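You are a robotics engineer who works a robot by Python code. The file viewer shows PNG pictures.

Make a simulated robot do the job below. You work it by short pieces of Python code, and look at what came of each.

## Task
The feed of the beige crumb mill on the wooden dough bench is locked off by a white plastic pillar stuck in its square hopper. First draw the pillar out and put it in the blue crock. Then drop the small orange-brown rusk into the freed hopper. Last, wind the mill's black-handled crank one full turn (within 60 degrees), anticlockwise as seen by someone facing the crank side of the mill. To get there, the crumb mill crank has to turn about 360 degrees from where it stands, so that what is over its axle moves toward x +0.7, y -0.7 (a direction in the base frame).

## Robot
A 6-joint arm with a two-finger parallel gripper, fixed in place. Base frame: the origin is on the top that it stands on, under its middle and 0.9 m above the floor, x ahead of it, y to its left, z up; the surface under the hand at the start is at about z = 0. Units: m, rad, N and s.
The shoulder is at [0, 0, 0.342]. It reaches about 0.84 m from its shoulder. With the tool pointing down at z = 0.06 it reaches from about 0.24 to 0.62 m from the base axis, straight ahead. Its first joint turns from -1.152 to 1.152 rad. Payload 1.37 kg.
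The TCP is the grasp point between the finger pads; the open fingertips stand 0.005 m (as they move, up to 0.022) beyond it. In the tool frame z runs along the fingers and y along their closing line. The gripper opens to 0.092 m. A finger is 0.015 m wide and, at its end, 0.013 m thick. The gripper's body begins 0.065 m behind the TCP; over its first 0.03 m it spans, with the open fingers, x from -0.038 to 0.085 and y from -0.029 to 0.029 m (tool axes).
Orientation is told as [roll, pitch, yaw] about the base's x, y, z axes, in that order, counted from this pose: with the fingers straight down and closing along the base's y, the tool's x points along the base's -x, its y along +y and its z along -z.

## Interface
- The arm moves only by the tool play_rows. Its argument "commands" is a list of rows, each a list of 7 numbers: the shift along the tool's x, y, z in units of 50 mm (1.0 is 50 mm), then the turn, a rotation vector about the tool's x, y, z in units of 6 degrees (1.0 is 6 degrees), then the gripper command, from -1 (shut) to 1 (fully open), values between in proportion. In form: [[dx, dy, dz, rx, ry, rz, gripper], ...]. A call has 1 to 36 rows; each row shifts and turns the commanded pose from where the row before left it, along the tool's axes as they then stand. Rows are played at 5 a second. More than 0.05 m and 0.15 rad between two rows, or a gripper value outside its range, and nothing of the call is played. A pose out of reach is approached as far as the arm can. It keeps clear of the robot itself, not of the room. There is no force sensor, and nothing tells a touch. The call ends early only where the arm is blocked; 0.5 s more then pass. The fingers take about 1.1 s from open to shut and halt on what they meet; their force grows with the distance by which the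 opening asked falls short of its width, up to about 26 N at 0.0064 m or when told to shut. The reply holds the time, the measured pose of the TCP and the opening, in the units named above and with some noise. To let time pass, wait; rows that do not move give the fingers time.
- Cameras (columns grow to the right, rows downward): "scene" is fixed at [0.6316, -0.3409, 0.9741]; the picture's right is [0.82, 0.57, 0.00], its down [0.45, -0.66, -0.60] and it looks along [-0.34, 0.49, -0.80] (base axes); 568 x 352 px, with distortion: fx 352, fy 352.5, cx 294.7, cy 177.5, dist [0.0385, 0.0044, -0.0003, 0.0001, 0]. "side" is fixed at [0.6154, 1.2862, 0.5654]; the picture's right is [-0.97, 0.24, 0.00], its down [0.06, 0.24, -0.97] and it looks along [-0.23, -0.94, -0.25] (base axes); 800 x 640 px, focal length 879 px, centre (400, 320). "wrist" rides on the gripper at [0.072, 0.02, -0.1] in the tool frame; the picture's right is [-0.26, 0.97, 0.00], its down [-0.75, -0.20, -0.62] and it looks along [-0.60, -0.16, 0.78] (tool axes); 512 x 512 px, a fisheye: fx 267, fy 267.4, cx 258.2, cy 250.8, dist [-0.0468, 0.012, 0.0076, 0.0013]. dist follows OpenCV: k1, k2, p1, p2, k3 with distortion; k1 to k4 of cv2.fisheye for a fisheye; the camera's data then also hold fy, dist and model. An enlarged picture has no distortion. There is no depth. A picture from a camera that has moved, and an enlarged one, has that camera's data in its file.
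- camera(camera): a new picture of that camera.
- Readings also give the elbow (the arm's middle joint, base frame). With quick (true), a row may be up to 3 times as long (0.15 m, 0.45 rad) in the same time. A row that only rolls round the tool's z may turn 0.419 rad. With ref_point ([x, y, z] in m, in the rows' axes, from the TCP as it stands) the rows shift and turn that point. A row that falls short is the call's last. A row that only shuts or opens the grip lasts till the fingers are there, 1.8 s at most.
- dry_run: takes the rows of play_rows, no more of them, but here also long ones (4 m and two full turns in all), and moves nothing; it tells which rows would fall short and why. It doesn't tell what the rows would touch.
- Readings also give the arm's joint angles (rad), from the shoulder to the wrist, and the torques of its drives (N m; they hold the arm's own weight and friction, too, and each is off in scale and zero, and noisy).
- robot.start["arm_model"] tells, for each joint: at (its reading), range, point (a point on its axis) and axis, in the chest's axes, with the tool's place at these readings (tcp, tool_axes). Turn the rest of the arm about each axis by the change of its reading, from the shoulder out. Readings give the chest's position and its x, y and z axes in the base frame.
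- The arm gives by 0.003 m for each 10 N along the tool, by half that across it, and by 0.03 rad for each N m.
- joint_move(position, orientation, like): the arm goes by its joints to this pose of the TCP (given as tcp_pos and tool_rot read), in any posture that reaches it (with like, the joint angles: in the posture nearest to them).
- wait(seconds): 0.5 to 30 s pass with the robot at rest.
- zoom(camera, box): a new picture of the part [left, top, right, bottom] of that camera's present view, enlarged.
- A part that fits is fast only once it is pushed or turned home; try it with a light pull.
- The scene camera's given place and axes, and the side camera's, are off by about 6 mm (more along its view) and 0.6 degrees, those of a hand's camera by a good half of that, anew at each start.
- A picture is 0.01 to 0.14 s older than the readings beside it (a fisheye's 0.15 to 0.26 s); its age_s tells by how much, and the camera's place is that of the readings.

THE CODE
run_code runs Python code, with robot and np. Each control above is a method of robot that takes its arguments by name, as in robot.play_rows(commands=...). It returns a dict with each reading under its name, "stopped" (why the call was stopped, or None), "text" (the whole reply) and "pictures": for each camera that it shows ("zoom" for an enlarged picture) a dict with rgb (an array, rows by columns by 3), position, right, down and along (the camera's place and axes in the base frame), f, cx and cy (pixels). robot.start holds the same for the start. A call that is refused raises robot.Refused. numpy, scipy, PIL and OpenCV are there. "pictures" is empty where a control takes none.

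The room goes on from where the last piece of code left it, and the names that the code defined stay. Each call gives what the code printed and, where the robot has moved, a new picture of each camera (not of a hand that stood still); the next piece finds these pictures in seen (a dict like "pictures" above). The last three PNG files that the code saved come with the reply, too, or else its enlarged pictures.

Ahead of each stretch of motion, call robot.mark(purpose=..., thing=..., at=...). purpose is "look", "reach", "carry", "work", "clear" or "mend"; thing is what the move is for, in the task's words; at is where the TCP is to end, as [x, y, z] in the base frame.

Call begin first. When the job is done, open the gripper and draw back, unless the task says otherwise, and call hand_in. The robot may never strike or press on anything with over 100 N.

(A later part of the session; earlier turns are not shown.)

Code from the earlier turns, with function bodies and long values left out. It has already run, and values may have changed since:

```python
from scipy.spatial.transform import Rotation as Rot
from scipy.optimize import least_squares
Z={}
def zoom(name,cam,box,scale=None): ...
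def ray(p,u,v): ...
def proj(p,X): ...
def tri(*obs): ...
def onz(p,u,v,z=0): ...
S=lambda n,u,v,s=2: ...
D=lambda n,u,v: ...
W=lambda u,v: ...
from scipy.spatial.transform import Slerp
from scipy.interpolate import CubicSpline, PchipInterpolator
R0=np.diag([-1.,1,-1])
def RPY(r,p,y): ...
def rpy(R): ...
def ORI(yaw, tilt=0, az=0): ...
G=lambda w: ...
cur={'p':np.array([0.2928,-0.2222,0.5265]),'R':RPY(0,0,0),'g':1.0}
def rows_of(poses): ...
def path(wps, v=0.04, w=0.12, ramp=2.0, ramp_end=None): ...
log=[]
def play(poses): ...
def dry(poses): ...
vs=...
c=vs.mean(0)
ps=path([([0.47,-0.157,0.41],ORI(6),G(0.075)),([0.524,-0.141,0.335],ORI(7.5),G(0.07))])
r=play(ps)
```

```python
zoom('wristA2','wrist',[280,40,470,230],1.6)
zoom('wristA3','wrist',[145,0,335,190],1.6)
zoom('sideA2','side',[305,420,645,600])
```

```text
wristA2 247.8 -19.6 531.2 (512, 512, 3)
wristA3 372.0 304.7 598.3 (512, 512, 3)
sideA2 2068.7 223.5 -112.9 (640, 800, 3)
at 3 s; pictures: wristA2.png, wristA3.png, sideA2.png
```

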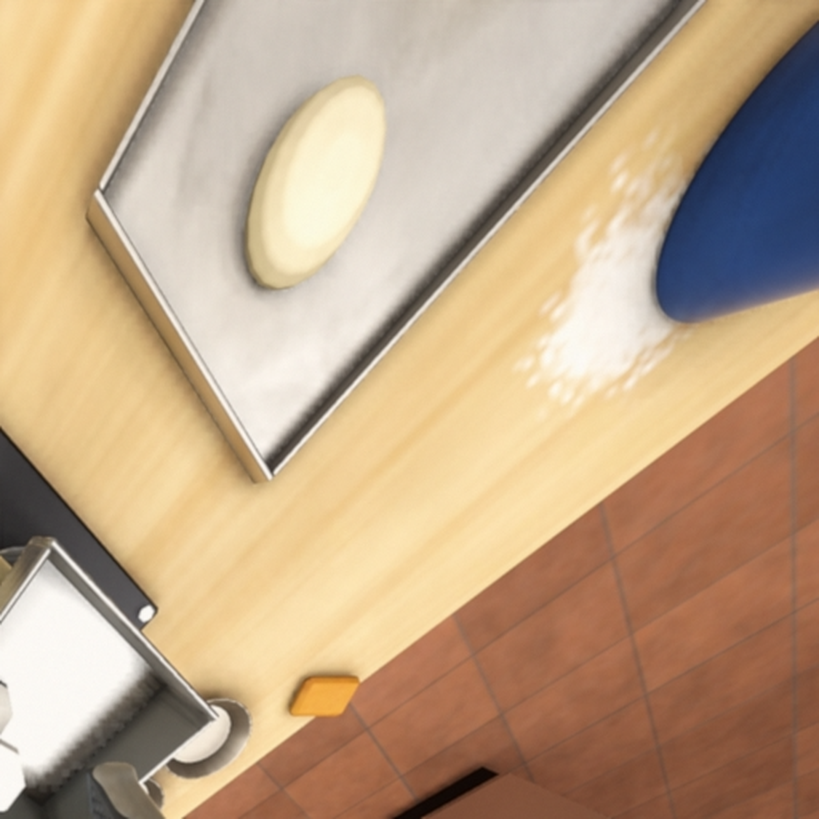

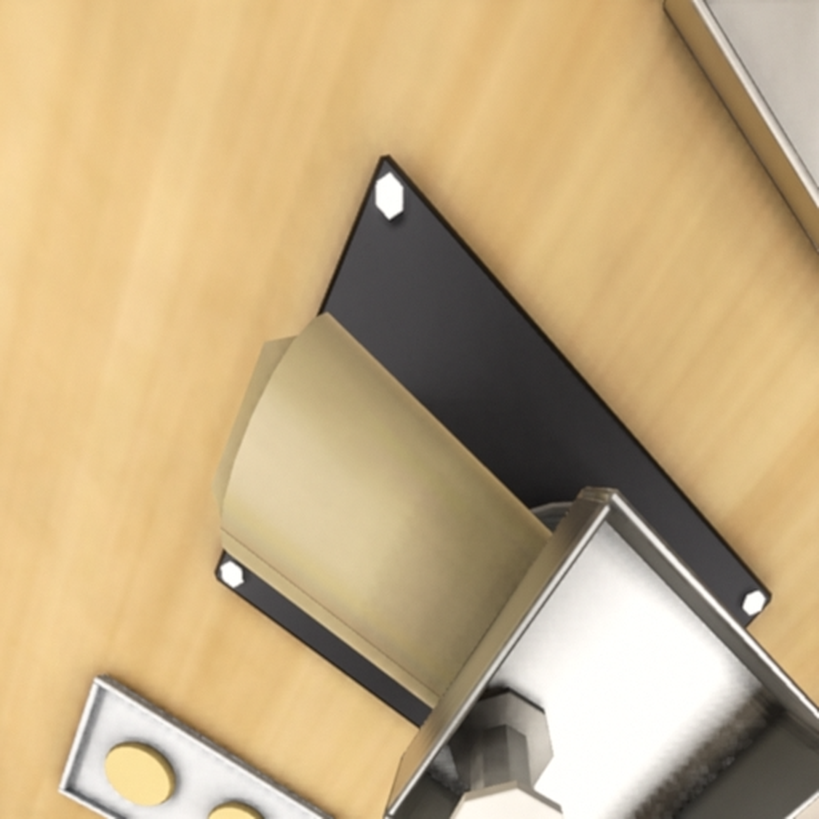

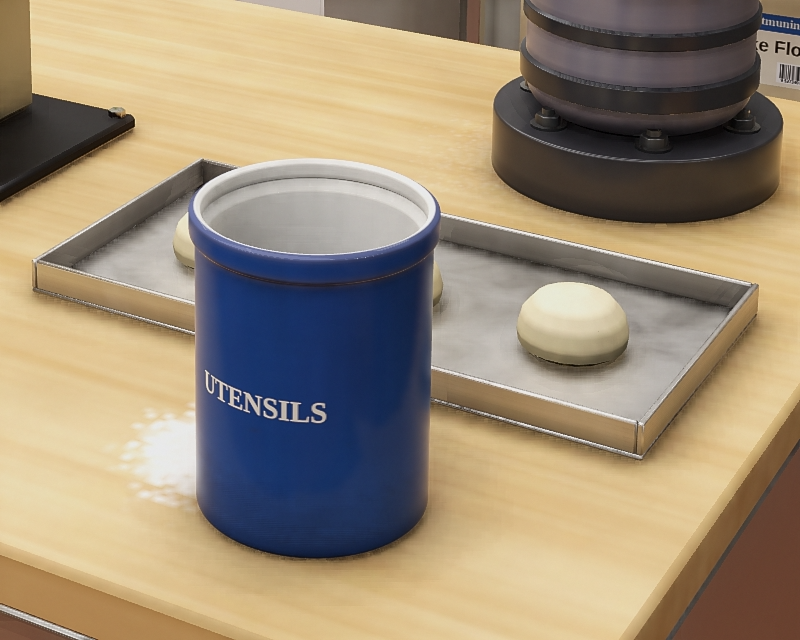

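```python
OB={
'hopTR':[('scene2',634,42,2),('side2',405,335,1),('wristA2',215,716,1.6)],
'hopBR':[('scene2',768,553,2),('side2',97,285,1),('wrist1',317,504,1),('wristA1',551,424,1.6)],
'hopTL':[('scene2',130,124,2),('side2',670,254,1),('wrist1',311,332,1),('wristA3',612,495,1.6),('wristA2',53,542,1.6)],
'hopBL':[('scene2',220,655,2),('wrist1',203,449,1),('wristA1',286,252,1.6)],
'pillar':[('scene2',337,417,2),('side2',378,111,1),('wrist1',273,467,1),('wristA1',424,287,1.6)],
'handle_end':[('scene2',1063,449,2),('side3',98,500,1)],
'hub':[('scene2',750,420,2),('side3',325,144,1)],
'rusk_a':[('scene3',548,248,2),('side4',459,336,1)],
'rusk_b':[('scene3',645,314,2),('side4',314,343,1)],
'rusk_c':[('scene3',548,438,2),('side4',341,241,1)],
'rusk_d':[('scene3',444,368,2),('side4',476,235,1)],
'rusk':[('scene3',546,342,2),('side4',398,289,1),('wrist2',364,407,1.5),('wristA2',327,698,1.6)],
'bolt1':[('sceneA1',119,401,2),('side1',626,440,1),('wrist1',143,92,1),('wristA3',389,196,1.6)],
'bolt2':[('side1',374,575,1),('wrist1',374,246,1),('wristA3',754,602,1.6),('wristA2',146,613,1.6)],
'bolt3':[('wrist1',36,274,1),('wristA3',232,573,1.6)],
'tray1':[('scene6',316,660,2),('sideA2',203,159,1),('wrist3',41,595,1.5),('wristA2',100,191,1.6)],
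'tray2':[('scene6',679,604,2),('sideA2',34,261,1),('wrist3',149,679,1.5),('wristA2',271,477,1.6),('wrist2',153,82,1.5)],
'tray3':[('scene6',543,66,2),('sideA2',640,422,1),('wrist3',545,240,1.5)],
'tray4':[('scene6',247,102,2),('sideA2',757,285,1)],
}
TOOLOB=[] # (image, u, v, scale, tcp, R, function of tool parameters, sigma)
pA,RA=np.array(r['tcp_pos']),RPY(*r['tool_rot'])
p0,Rs0=np.array(robot.start['tcp_pos']),RPY(*robot.start['tool_rot'])
TOOLOB+=[('wristA1',94,520,1.6,pA,RA,lambda k:[k[0],-k[1],k[2]]),('wristA1',746,386,1.6,pA,RA,lambda k:[k[0],k[1],k[2]]),
 ('wristA1',205,368,1.6,pA,RA,lambda k:[0.0075,-0.035,k[3]]),('wristA1',617,272,1.6,pA,RA,lambda k:[0.0075,0.035,k[3]]),
 ('sideA1',296,297,1,pA,RA,lambda k:[-0.0075,-0.035,k[3]]),('sideA1',366,333,1,pA,RA,lambda k:[0,0.042,k[3]]),
 ('sideA1',339,217,1,pA,RA,lambda k:[-k[0],k[1],k[2]]),('sideA1',391,217,1,pA,RA,lambda k:[k[0],k[1],k[2]]),
 ('sceneA1',459,464,2,pA,RA,lambda k:[-k[0],-k[1],k[2]]),
 ('side5',373,570,1,p0,Rs0,lambda k:[0,-0.046,0.005]),('side5',433,578,1,p0,Rs0,lambda k:[0,0.053,0.005])]
def grp(n): return 0 if n.startswith('scene') else 1 if n.startswith('side') else 2
def corr(n,E,p=None):
    p=dict(Z[n] if p is None else p);e=E[grp(n)];A=np.array([p['right'],p['down'],p['along']]).T
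    A2=A@Rot.from_rotvec(e[3:]).as_matrix();p['position']=p['position']+A@e[:3]
    p['right'],p['down'],p['along']=A2.T;return p
px=lambda u,v,s:np.array([(u+0.5)/s-0.5,(v+0.5)/s-0.5])
def bundle(verbose=True):
    global E,PT,K
    names=list(OB)
    X0=[tri(*[(Z[n],*px(u,v,s)) for n,u,v,s in OB[k]])[0] for k in names]
    def res(x,show=False):
        E=x[:18].reshape(3,6);k=x[18:22];P=x[22:].reshape(-1,3);out=[];C={}
        def one(n,u,v,s,X,lab,extra=0):
            if n not in C: C[n]=corr(n,E)
            o,d=ray(C[n],*px(u,v,s));w=X-o;dist=np.linalg.norm(w);e=w-d*(w@d)
            sg=np.hypot(0.0006+extra,dist*(0.002 if grp(n)==2 else 0.0006));out.extend(e/sg)
            if show and np.linalg.norm(e)/sg>1.5: print('  ',lab,n,e)
        for nm,X in zip(names,P):
            for ob in OB[nm]: one(*ob,X,nm,0.002 if nm in('hub',) else 0)
        for n,u,v,s,p,R,f in TOOLOB: one(n,u,v,s,p+R@np.array(f(k)),'tool',0.0005)
        for g in range(3):
            m=0.55 if g==2 else 1
            out.extend(E[g,:3]/(np.array([.004,.004,.007])*m));out.extend(E[g,3:]/(0.007*m))
        d=dict(zip(names,P))
        for grpn in (['hopTR','hopBR','hopTL','hopBL'],['tray1','tray2','tray3','tray4'],['bolt1','bolt2','bolt3']):
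            zz=np.array([d[a][2] for a in grpn]);out.extend((zz-zz.mean())/0.0005)
        return np.array(out)
    s=least_squares(res,np.r_[np.zeros(18),0.01,0.044,-0.025,0.013,np.ravel(X0)],loss='soft_l1',x_scale=0.01)
    res(s.x,True);E=s.x[:18].reshape(3,6);K=s.x[18:22];PT=dict(zip(names,s.x[22:].reshape(-1,3)))
    print(E,K,s.cost)
    if verbose:
        for k_,v in PT.items(): print(k_,v)
bundle()
```

```text
tool wristA1 [-0.      0.0038 -0.0017]
   tool wristA1 [ 0.0004 -0.0045 -0.001 ]
[[ 0.0028  0.0041  0.0113  0.0028  0.0053 -0.0103]
 [ 0.0002  0.0009  0.0024  0.0005 -0.0068  0.0012]
 [-0.0032  0.0005  0.0039  0.0003  0.0033  0.0003]] [ 0.0085  0.0467 -0.0271  0.012 ] 23.39184144657009
hopTR [ 0.5343 -0.0279  0.2483]
hopBR [ 0.6099 -0.103   0.2484]
hopTL [ 0.4585 -0.1039  0.2486]
hopBL [ 0.534  -0.1794  0.2485]
pillar [ 0.5319 -0.1397  0.2842]
handle_end [0.6513 0.0131 0.0847]
hub [ 0.589  -0.0493  0.1543]
rusk_a [0.6231 0.2416 0.0127]
rusk_b [0.6517 0.2385 0.0133]
rusk_c [0.6459 0.1941 0.0139]
rusk_d [0.617  0.1967 0.0131]
rusk [0.6343 0.2176 0.0128]
bolt1 [ 0.3486 -0.1635  0.0163]
bolt2 [0.5299 0.019  0.0163]
bolt3 [ 0.4742 -0.2885  0.0164]
tray1 [ 0.3109 -0.0401  0.0213]
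tray2 [0.4502 0.098  0.0211]
tray3 [0.1711 0.3771 0.0214]
tray4 [0.0316 0.2394 0.0213]
at 3 s; pictures: none, as the robot has not moved
```

```python
robot.mark(purpose='reach',thing='white plastic pillar',at=[0.532,-0.140,0.281])
ps=path([([0.5305,-0.139,0.305],ORI(7.5),G(0.066)),([0.5312,-0.1388,0.2815],ORI(7.5),G(0.056))],v=0.02,ramp=1.5)
ps.append((ps[-1][0],ps[-1][1],-1.0))
r=play(ps)
zoom('wristB1','wrist',[130,120,390,380],1.6)
zoom('sideB1','side',[175,215,345,351])
```

```text
rows 6 stopped None t 5.0 tcp [0.5327, -0.1399, 0.2803] err [ 0.0015 -0.0011 -0.0012] roterr [-0.0011  0.0009  0.0021] w 0.0355
 q [0.257, 0.815, 0.0, 1.189, 0.0, 1.138, -0.389] tau [-0.06, -12.34, -0.3, -3.62, 0.01, 0.05, -0.04]
wristB1 427.5 251.5 257.7 (512, 512, 3)
sideB1 4137.4 1058.8 494.1 (640, 800, 3)
at 5 s; pictures: scene, wrist, side, wristB1.png, sideB1.png
```

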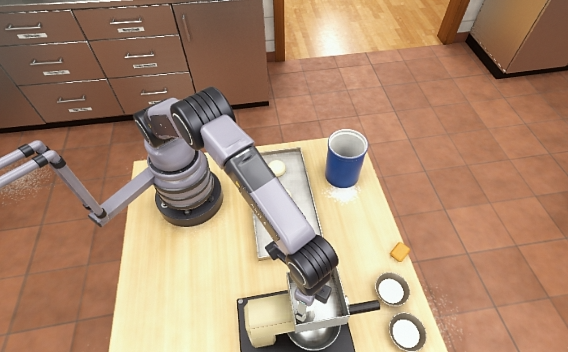

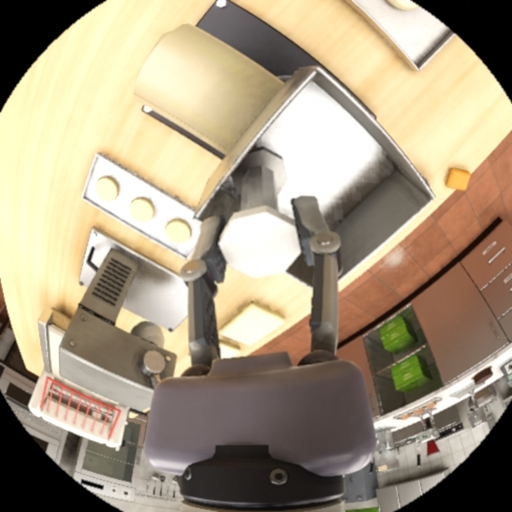

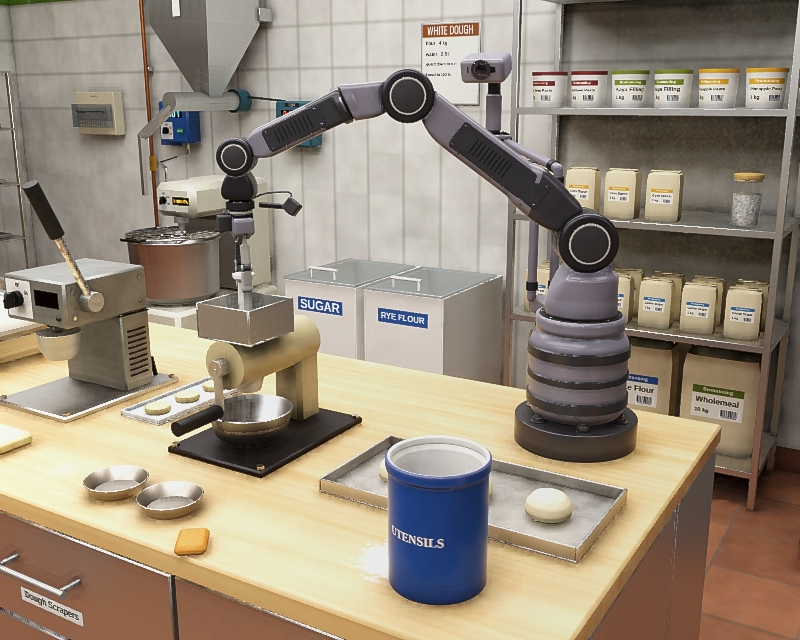

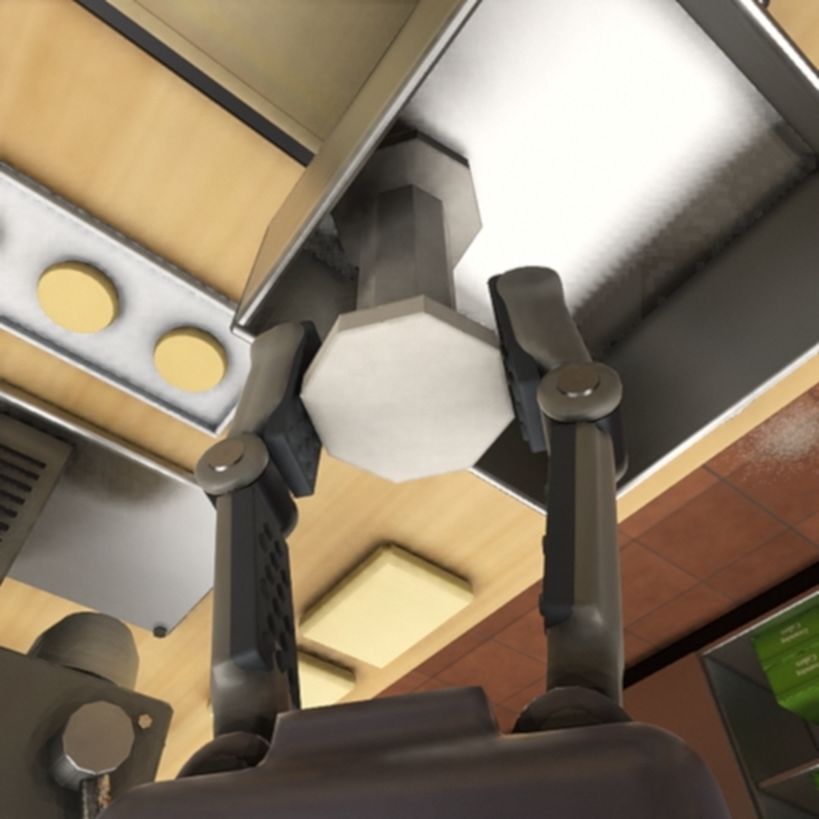

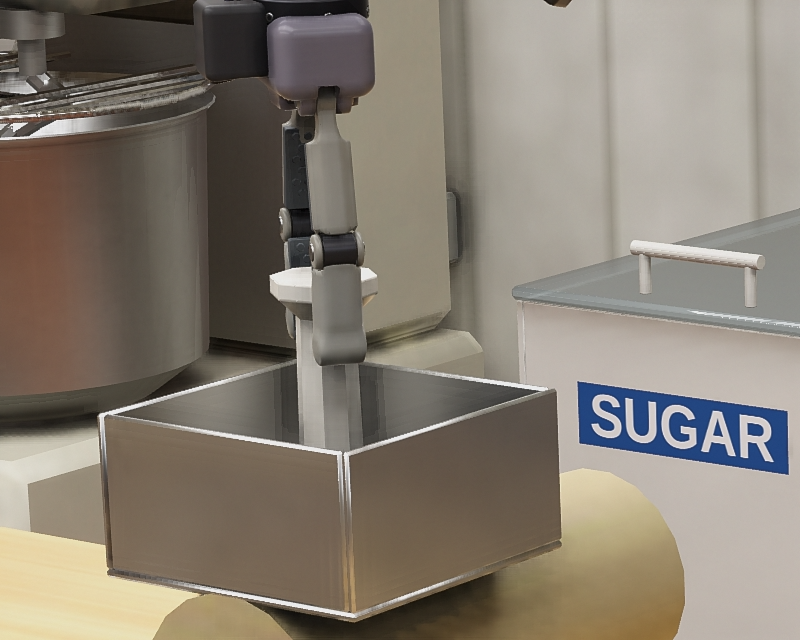

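```python
robot.mark(purpose='work',thing='white plastic pillar',at=[0.532,-0.138,0.365])
ps=path([([0.5312,-0.1385,0.31],ORI(7.5),-1),([0.531,-0.137,0.365],ORI(7.5),-1)],v=0.018,ramp=2.5,ramp_end=1.5)
r=play(ps)
zoom('sideC1','side',[175,200,345,336])
```

```text
rows 7 stopped None t 6.8 tcp [0.5313, -0.1373, 0.3647] err [ 0.0003 -0.0003 -0.0003] roterr [-0.0009 -0.0011  0.0021] w 0.0355
 q [0.253, 0.747, 0.0, 1.018, 0.0, 1.377, -0.386] tau [-0.24, -12.51, -0.02, -3.43, 0.03, 0.02, 0.01]
sideC1 4137.4 1058.8 564.7 (640, 800, 3)
at 7 s; pictures: scene, wrist, side, sideC1.png
```

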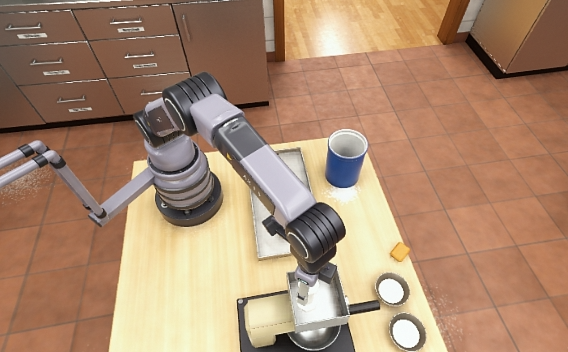

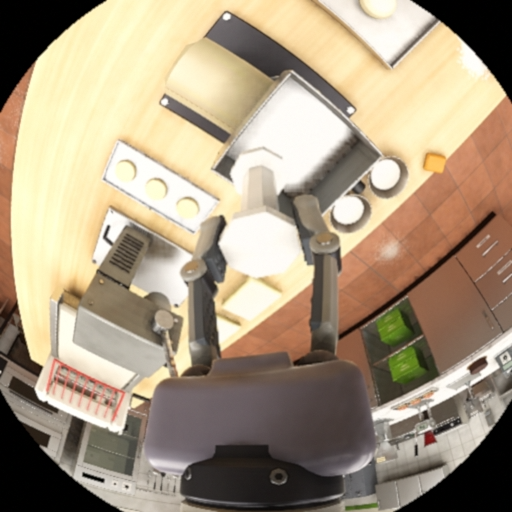

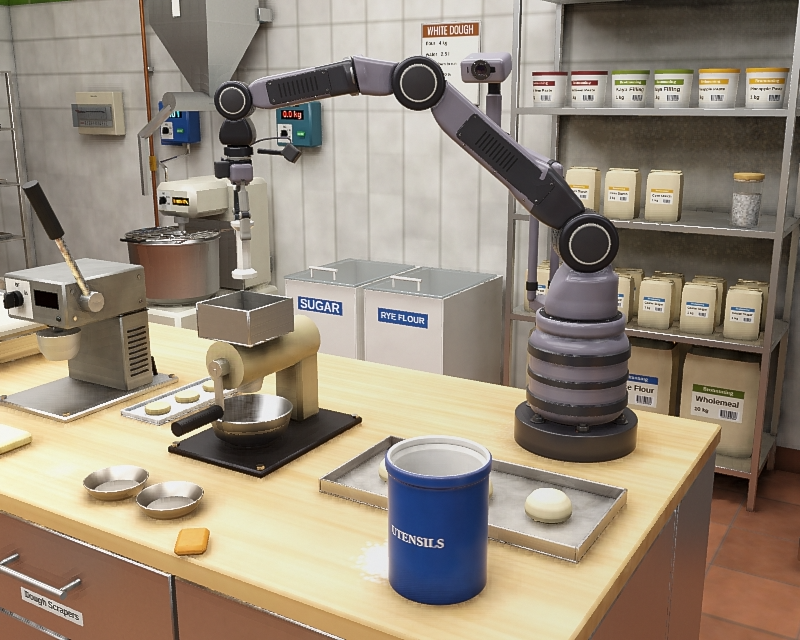

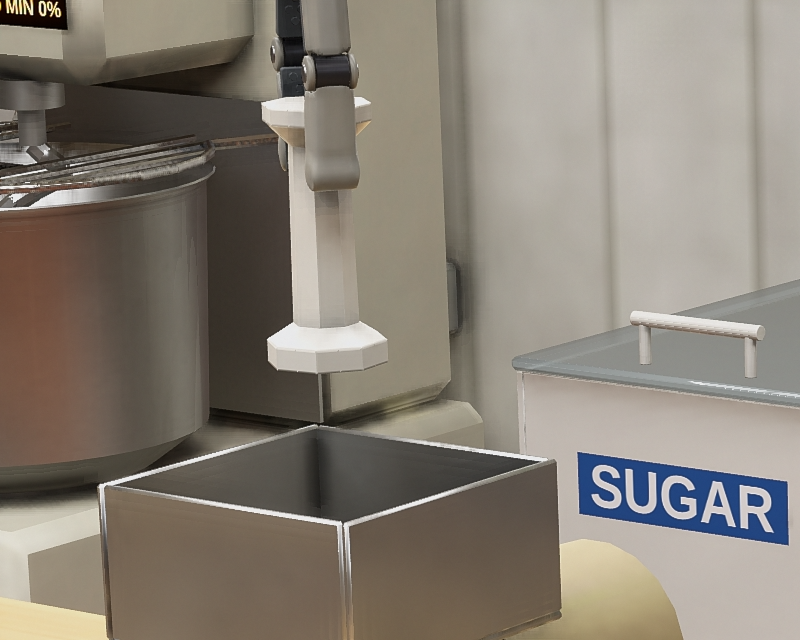

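```python
def onplane(n,u,v,s,p0,nrm):
    o,d=ray(corr(n,E),*px(u,v,s));nrm=np.array(nrm,float);return o+d*((np.array(p0)-o)@nrm)/(d@nrm)
def cz(n,u,v,s,z): return onplane(n,u,v,s,[0,0,z],[0,0,1])
tcp=np.array(r['tcp_pos'])
print('top',onplane('sideC1',317,104,1,tcp,[0,1,0]),'bottom',onplane('sideC1',328,361,1,tcp,[0,1,0]),'tip',onplane('sideC1',334,189,1,tcp+[0,0.026,0],[0,1,0]))
pts=[('side6',200,105,1),('side6',556,108,1),('side6',380,37,1),('side6',372,177,1),('side6',260,157,1),('side6',490,160,1),
('scene4',395,180,2),('scene4',711,198,2),('scene4',548,74,2),('scene4',560,306,2),('scene4',440,268,2),('scene4',670,277,2),
('wrist3',497,565,1.5),('wrist3',707,425,1.5),('wrist3',680,398,1.5),('wrist3',520,592,1.5)]
f=lambda x:[np.linalg.norm(cz(*p,x[2])[:2]-x[:2])-x[3] for p in pts]
s=least_squares(f,[0.34,0.37,0.157,0.055]);print(s.x,s.fun);CR=s.x
print('inner',[np.linalg.norm(cz(*p,CR[2])[:2]-CR[:2]) for p in [('side6',212,108,1),('side6',546,112,1),('scene4',409,183,2),('scene4',697,200,2)]])
print('foot',[(cz(*p,0),np.linalg.norm(cz(*p,0)[:2]-CR[:2])) for p in [('side6',375,622,1),('scene4',510,548,2)]])
print('body',onplane('sideB1',322,97,1,log[1]['tcp_pos'],[0,1,0])-log[1]['tcp_pos'],onplane('sideB1',205,78,1,log[1]['tcp_pos'],[0,1,0])-log[1]['tcp_pos'],onplane('sideB1',195,40,1,log[1]['tcp_pos'],[0,1,0])-log[1]['tcp_pos'])
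```

```text
top [ 0.5306 -0.1373  0.3695] bottom [ 0.531  -0.1373  0.2805] tip [ 0.5278 -0.1113  0.3443]
[0.3492 0.3703 0.1606 0.0599] [-0.0008  0.0003 -0.0013  0.0002 -0.0007 -0.0014 -0.      0.0007  0.0001
  0.0003  0.0021  0.0009 -0.0015  0.001  -0.0004  0.0004]
inner [np.float64(0.05516280971827879), np.float64(0.05690816487187486), np.float64(0.05454465684616466), np.float64(0.05528667082517546)]
foot [(array([0.3639, 0.4249, 0.    ]), np.float64(0.05652068691096413)), (array([0.3799, 0.3238, 0.    ]), np.float64(0.05569626949826789))]
body [-0.0029  0.      0.067 ] [0.0359 0.     0.075 ] [0.0385 0.     0.088 ]
at 7 s; pictures: none, as the robot has not moved
```

```python
robot.mark(purpose='carry',thing='white plastic pillar to the blue crock',at=[0.349,0.370,0.097])
ps=path([([0.505,0.02,0.372],ORI(6),-1),([0.41,0.27,0.335],ORI(2),-1),([0.349,0.370,0.268],ORI(0),-1)],v=0.042,ramp=2.5)
r=play(ps)
zoom('wristD1','wrist',[130,60,390,320],1.6)
zoom('sideD1','side',[320,300,570,500])
zoom('sceneD1','scene',[270,80,430,200],2)
```

```text
rows 16 stopped None t 10.5 tcp [0.3482, 0.3693, 0.2663] err [-0.0008 -0.0007 -0.0017] roterr [ 0.004  0.001 -0.   ] w 0.0355
 q [-0.813, 0.71, 0.0, 1.456, 0.003, 0.974, 0.813] tau [-0.19, -12.0, -0.14, -3.7, 0.05, 0.1, 0.02]
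wristD1 370.8 251.3 389.5 (512, 512, 3)
sideD1 2813.4 256.0 64.0 (640, 800, 3)
sceneD1 1034.4 122.5 285.0 (351, 568, 3)
at 11 s; pictures: scene, wrist, side, wristD1.png, sideD1.png, sceneD1.png
```

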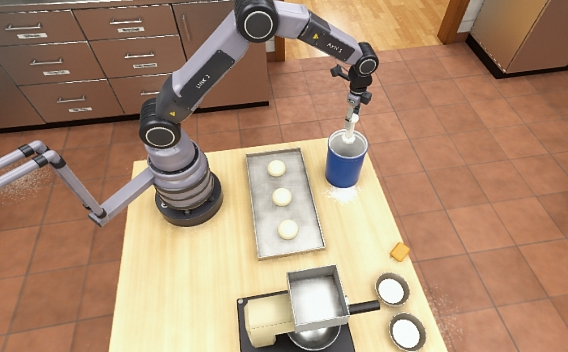

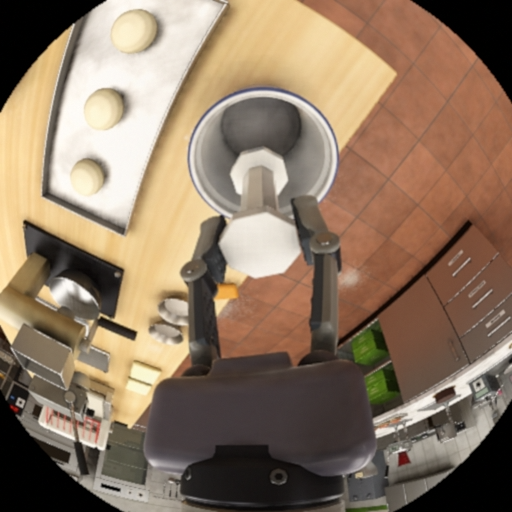

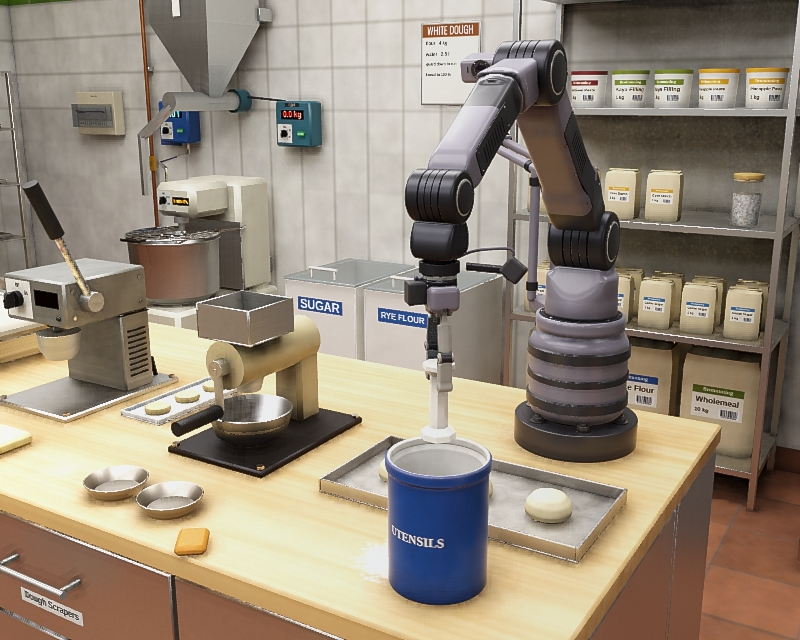

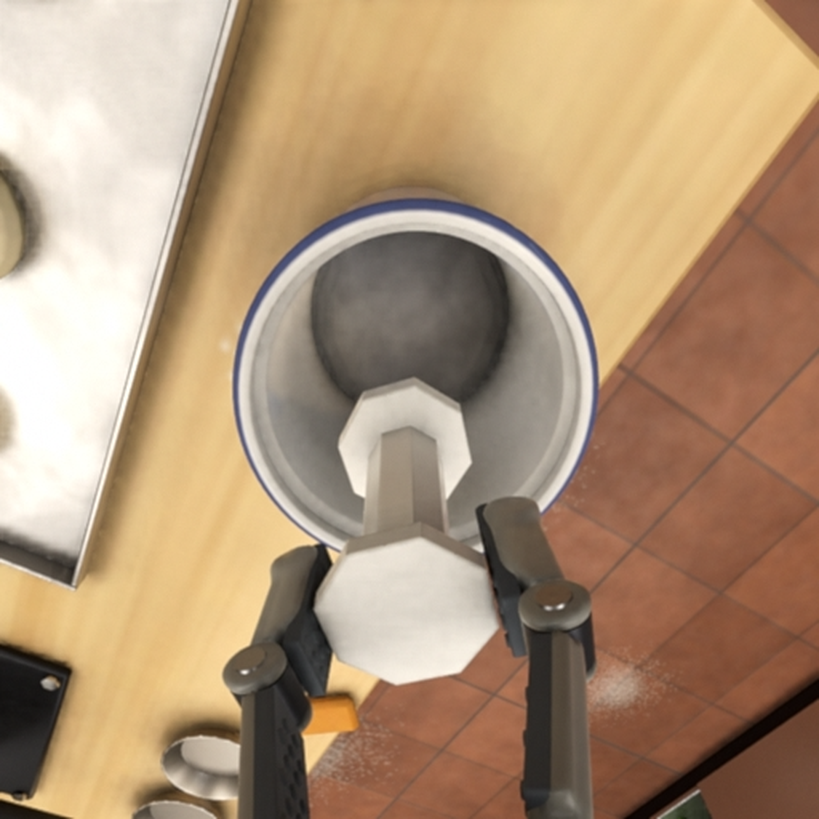

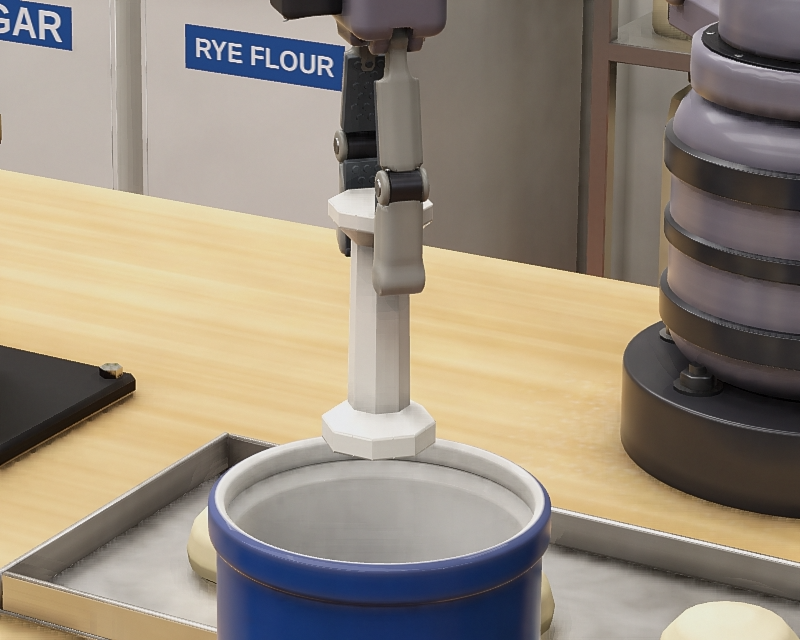

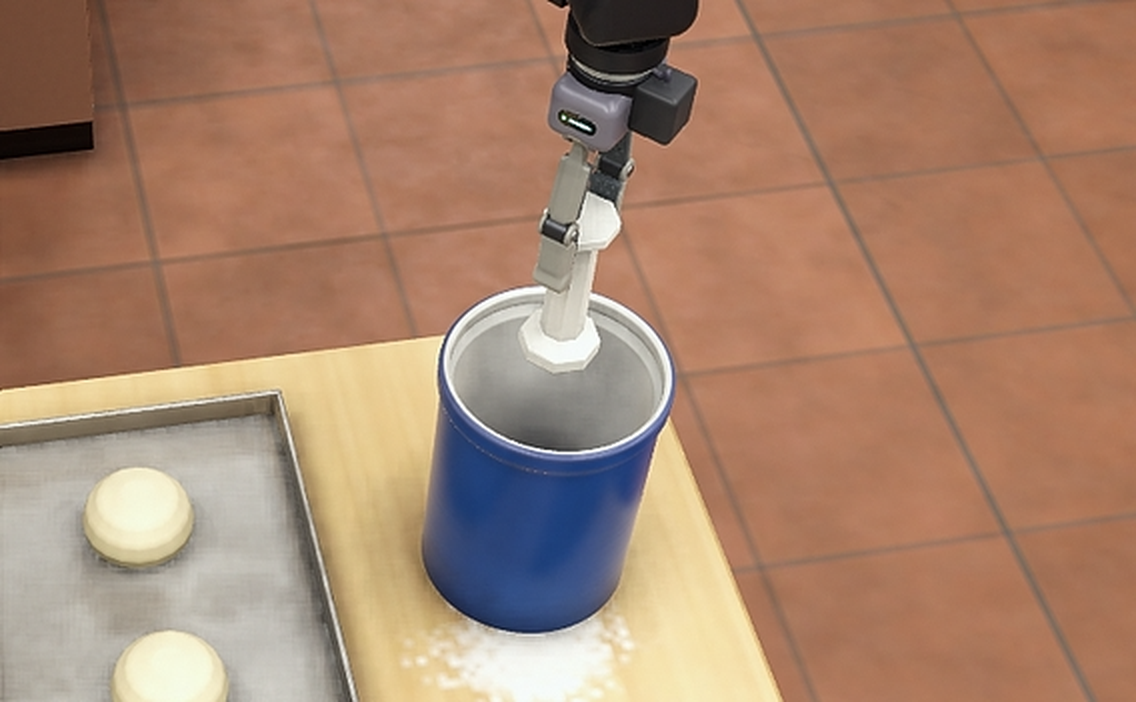

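```python
for p in [(241,385),(592,385),(415,209),(290,270),(545,272),(275,495),(560,487)]:
    X=cz('wristD1',*p,1.6,CR[2]);print(X,np.linalg.norm(X[:2]-CR[:2]))
for p in [(269,385),(564,385),(415,232)]:
    X=cz('wristD1',*p,1.6,CR[2]-0.015);print('in',X,np.linalg.norm(X[:2]-CR[:2]))
for z in (0,0.01,0.02):
    print(z,[round(float(np.linalg.norm(cz('wristD1',*p,1.6,z)[:2]-CR[:2])),4) for p in [(311,310),(510,308),(340,392),(480,392)]])
zoom('wristD2','wrist',[15,205,205,395],1.6)
```

```text
[0.323  0.3176 0.1606] 0.05885340708609166
[0.3539 0.4306 0.1606] 0.06052574104594148
[0.2915 0.3856 0.1606] 0.05968645442931321
[0.2962 0.3459 0.1606] 0.05835132081985444
[0.3168 0.4193 0.1606] 0.05880377289815457
[0.3632 0.3129 0.1606] 0.05907718062558633
[0.3882 0.4165 0.1606] 0.06046974782570446
in [0.3289 0.3223 0.1456] 0.05206951281282183
in [0.3568 0.4243 0.1456] 0.054539772325460006
in [0.2982 0.3842 0.1456] 0.05288100250307379
0 [0.054, 0.0564, 0.0575, 0.0595]
0.01 [0.0528, 0.0549, 0.0547, 0.0564]
0.02 [0.0517, 0.0535, 0.0518, 0.0534]
wristD2 360.1 585.4 129.2 (512, 512, 3)
at 11 s; pictures: wristD2.png
```

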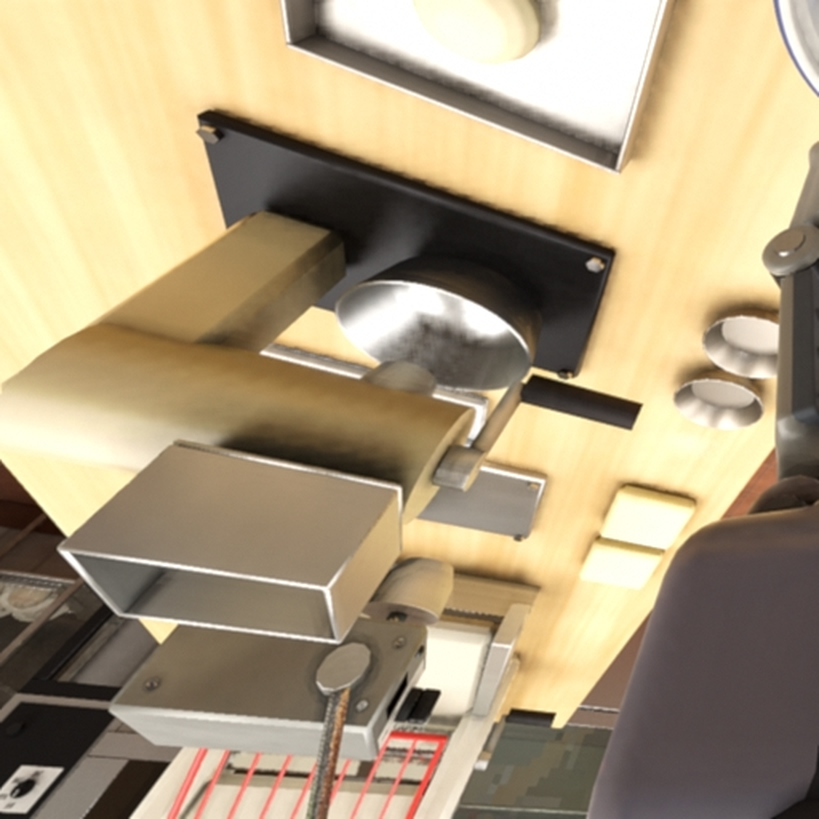

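```python
robot.mark(purpose='carry',thing='white plastic pillar into the blue crock',at=[0.349,0.371,0.097])
ps=path([([0.3498,0.3715,0.2],ORI(0),-1),([0.3498,0.3715,0.098],ORI(0),-1)],v=0.03,ramp=1.5,ramp_end=3.5)
r=play(ps)
zoom('wristE1','wrist',[130,60,390,320],1.6)
zoom('sideE1','side',[320,340,570,540])
```

```text
rows 9 stopped None t 12.6 tcp [0.3496, 0.3715, 0.0978] err [-0.0002  0.     -0.0002] roterr [ 0.004  0.001 -0.   ] w 0.0355
 q [-0.813, 1.023, 0.0, 1.499, 0.005, 0.618, 0.812] tau [0.24, -12.88, -0.32, -2.66, 0.1, -0.03, -0.07]
wristE1 370.8 251.3 389.5 (512, 512, 3)
sideE1 2813.4 256.0 -64.0 (640, 800, 3)
at 13 s; pictures: scene, wrist, side, wristE1.png, sideE1.png
```

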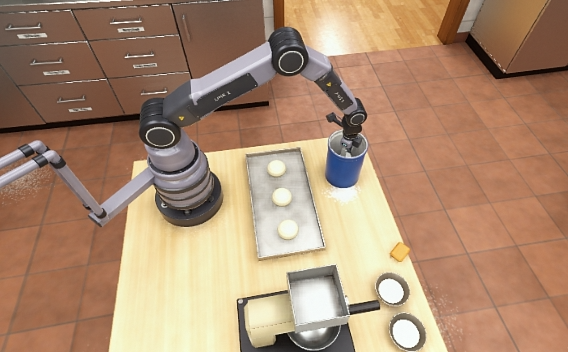

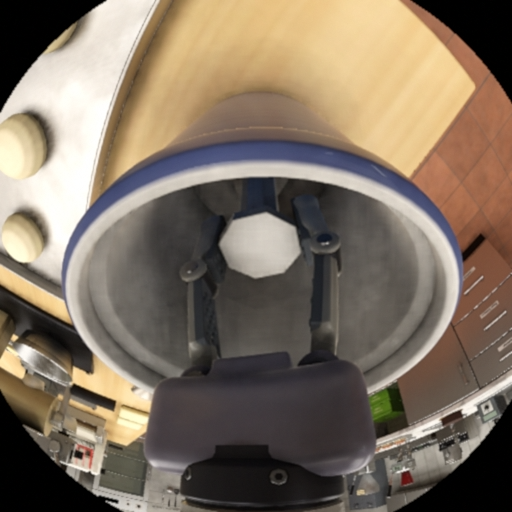

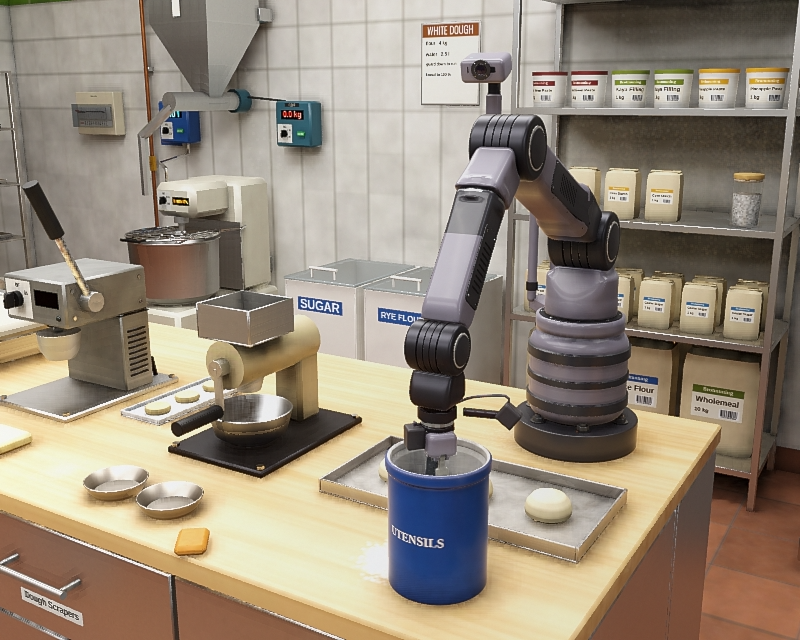

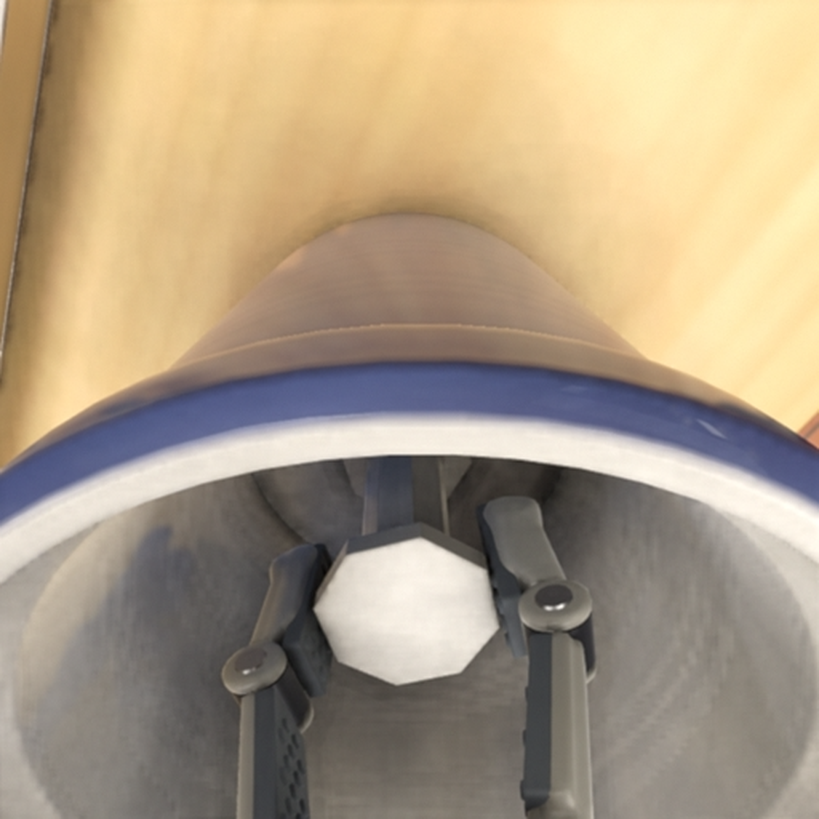

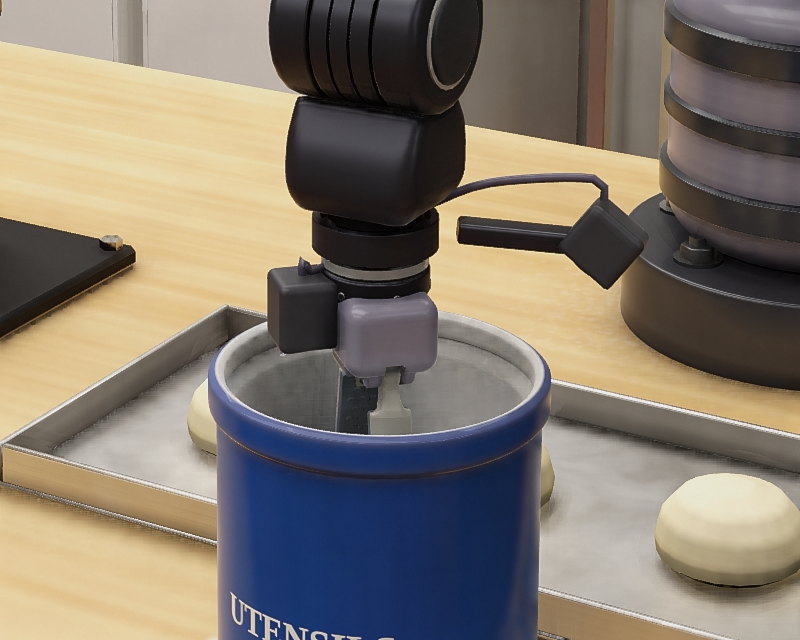

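```python
pE=np.array([0.3498,0.3715,0.0945])
play([(pE,ORI(0),-1)])
robot.mark(purpose='clear',thing='white plastic pillar',at=[0.352,0.37,0.215])
ps=[(pE,ORI(0),G(0.05))]
cur0=dict(cur);cur['g']=G(0.05)
ps+=path([([0.3498,0.3715,0.16],ORI(0),G(0.05)),([0.352,0.370,0.215],ORI(0),G(0.05))],v=0.035,ramp=2,ramp_end=1)
r=play(ps)
zoom('wristF1','wrist',[130,60,390,320],1.6)
Rr=ORI(-7.6,24,-7.6)
rk=PT['rusk'].copy()
ps=path([([0.47,0.315,0.2],ORI(-3,10,-7.6),G(0.07)),([0.595,0.225,0.095],Rr,G(0.08)),([0.6143,0.2205,0.058],Rr,G(0.08)),([0.630,0.218,0.015],Rr,G(0.08))])
dry(ps)
```

```text
rows 1 stopped None t 13.0 tcp [0.3503, 0.3706, 0.0948] err [ 0.0005 -0.0009  0.0003] roterr [ 0.003  0.001 -0.   ] w 0.0355
 q [-0.813, 1.028, 0.0, 1.497, 0.005, 0.614, 0.812] tau [0.05, -11.61, -0.28, -2.97, 0.06, -0.08, -0.05]
rows 6 stopped None t 14.9 tcp [0.3494, 0.3701, 0.2148] err [-0.0026  0.0001 -0.0002] roterr [ 0.003  0.001 -0.   ] w 0.0496
 q [-0.812, 0.794, 0.0, 1.496, 0.003, 0.852, 0.81] tau [0.0, -12.41, -0.27, -3.42, 0.01, 0.08, 0.0]
wristF1 370.8 251.3 389.5 (512, 512, 3)
every row is in reach
at 15 s; pictures: scene, wrist, side, wristF1.png
```

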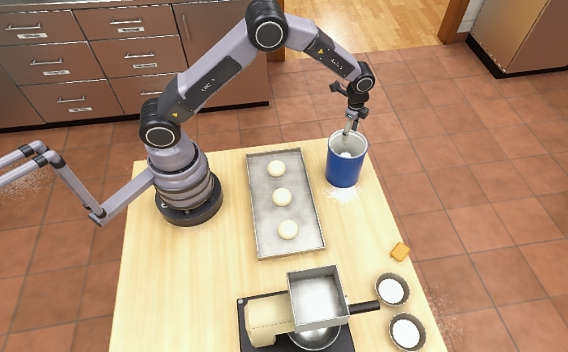

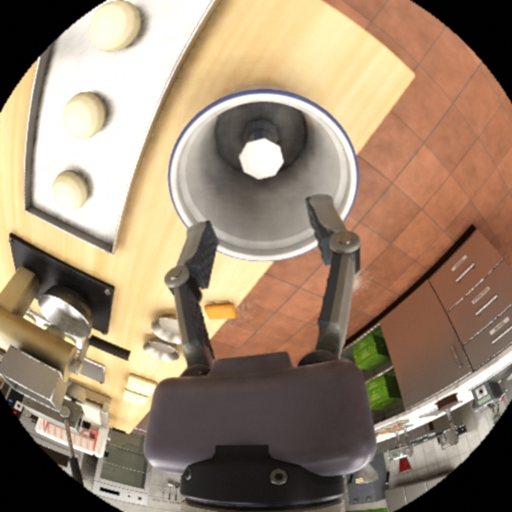

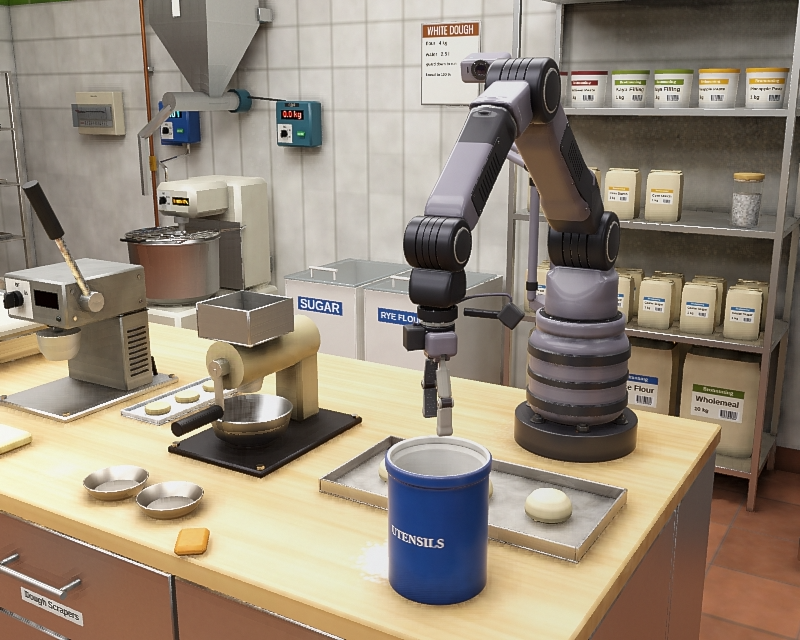

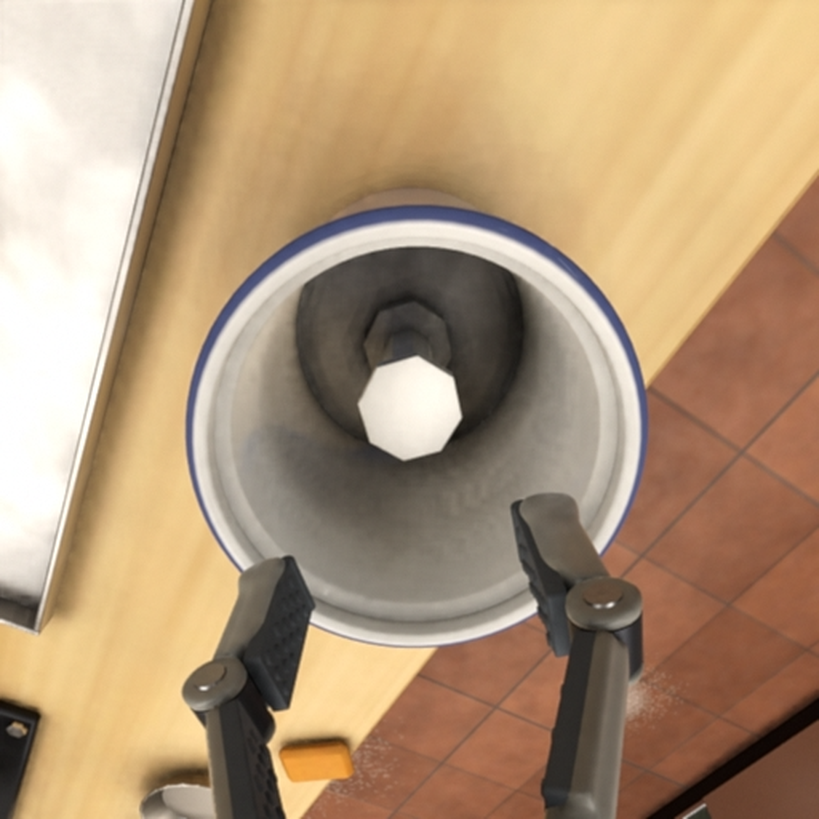

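```python
print('tin',tri((corr('sceneA1',E),*px(1037,324,2)),(corr('side',E,robot.start['pictures']['side']),169,495)))
for p in [(932,320),(1030,223),(960,255),(1040,426)]: print(cz('sceneA1',*p,2,0.022))
robot.mark(purpose='reach',thing='small orange-brown rusk',at=[0.630,0.218,0.02])
ps=path([([0.46,0.32,0.205],ORI(-3,10,-7.6),G(0.065)),([0.58,0.235,0.115],Rr,G(0.076)),([0.614,0.2205,0.058],Rr,G(0.076))],v=0.042,ramp=1.5,ramp_end=3)
r=play(ps)
zoom('wristG1','wrist',[130,100,390,360],1.6)
zoom('sideG1','side',[110,440,280,576])
zoom('sceneG1','scene',[345,215,455,283],2)
```

```text
tin (array([0.6641, 0.0983, 0.0197]), [0.0004, 0.0004])
[0.6243 0.0718 0.022 ]
[0.6405 0.1385 0.022 ]
[0.621  0.1062 0.022 ]
[0.6843 0.0568 0.022 ]
rows 11 stopped None t 17.6 tcp [0.6135, 0.2205, 0.0577] err [-0.0005  0.     -0.0003] roterr [-0.     -0.0001 -0.0044] w 0.0764
 q [-0.408, 1.319, 0.0, 0.995, -0.452, 0.506, 0.908] tau [-0.01, -15.3, -0.36, -3.06, -0.17, -0.31, 0.01]
wristG1 410.9 251.4 304.6 (512, 512, 3)
sideG1 4137.4 1364.7 -564.7 (640, 800, 3)
sceneG1 1822.6 -257.5 -192.4 (351, 568, 3)
at 18 s; pictures: scene, wrist, side, wristG1.png, sideG1.png, sceneG1.png
```

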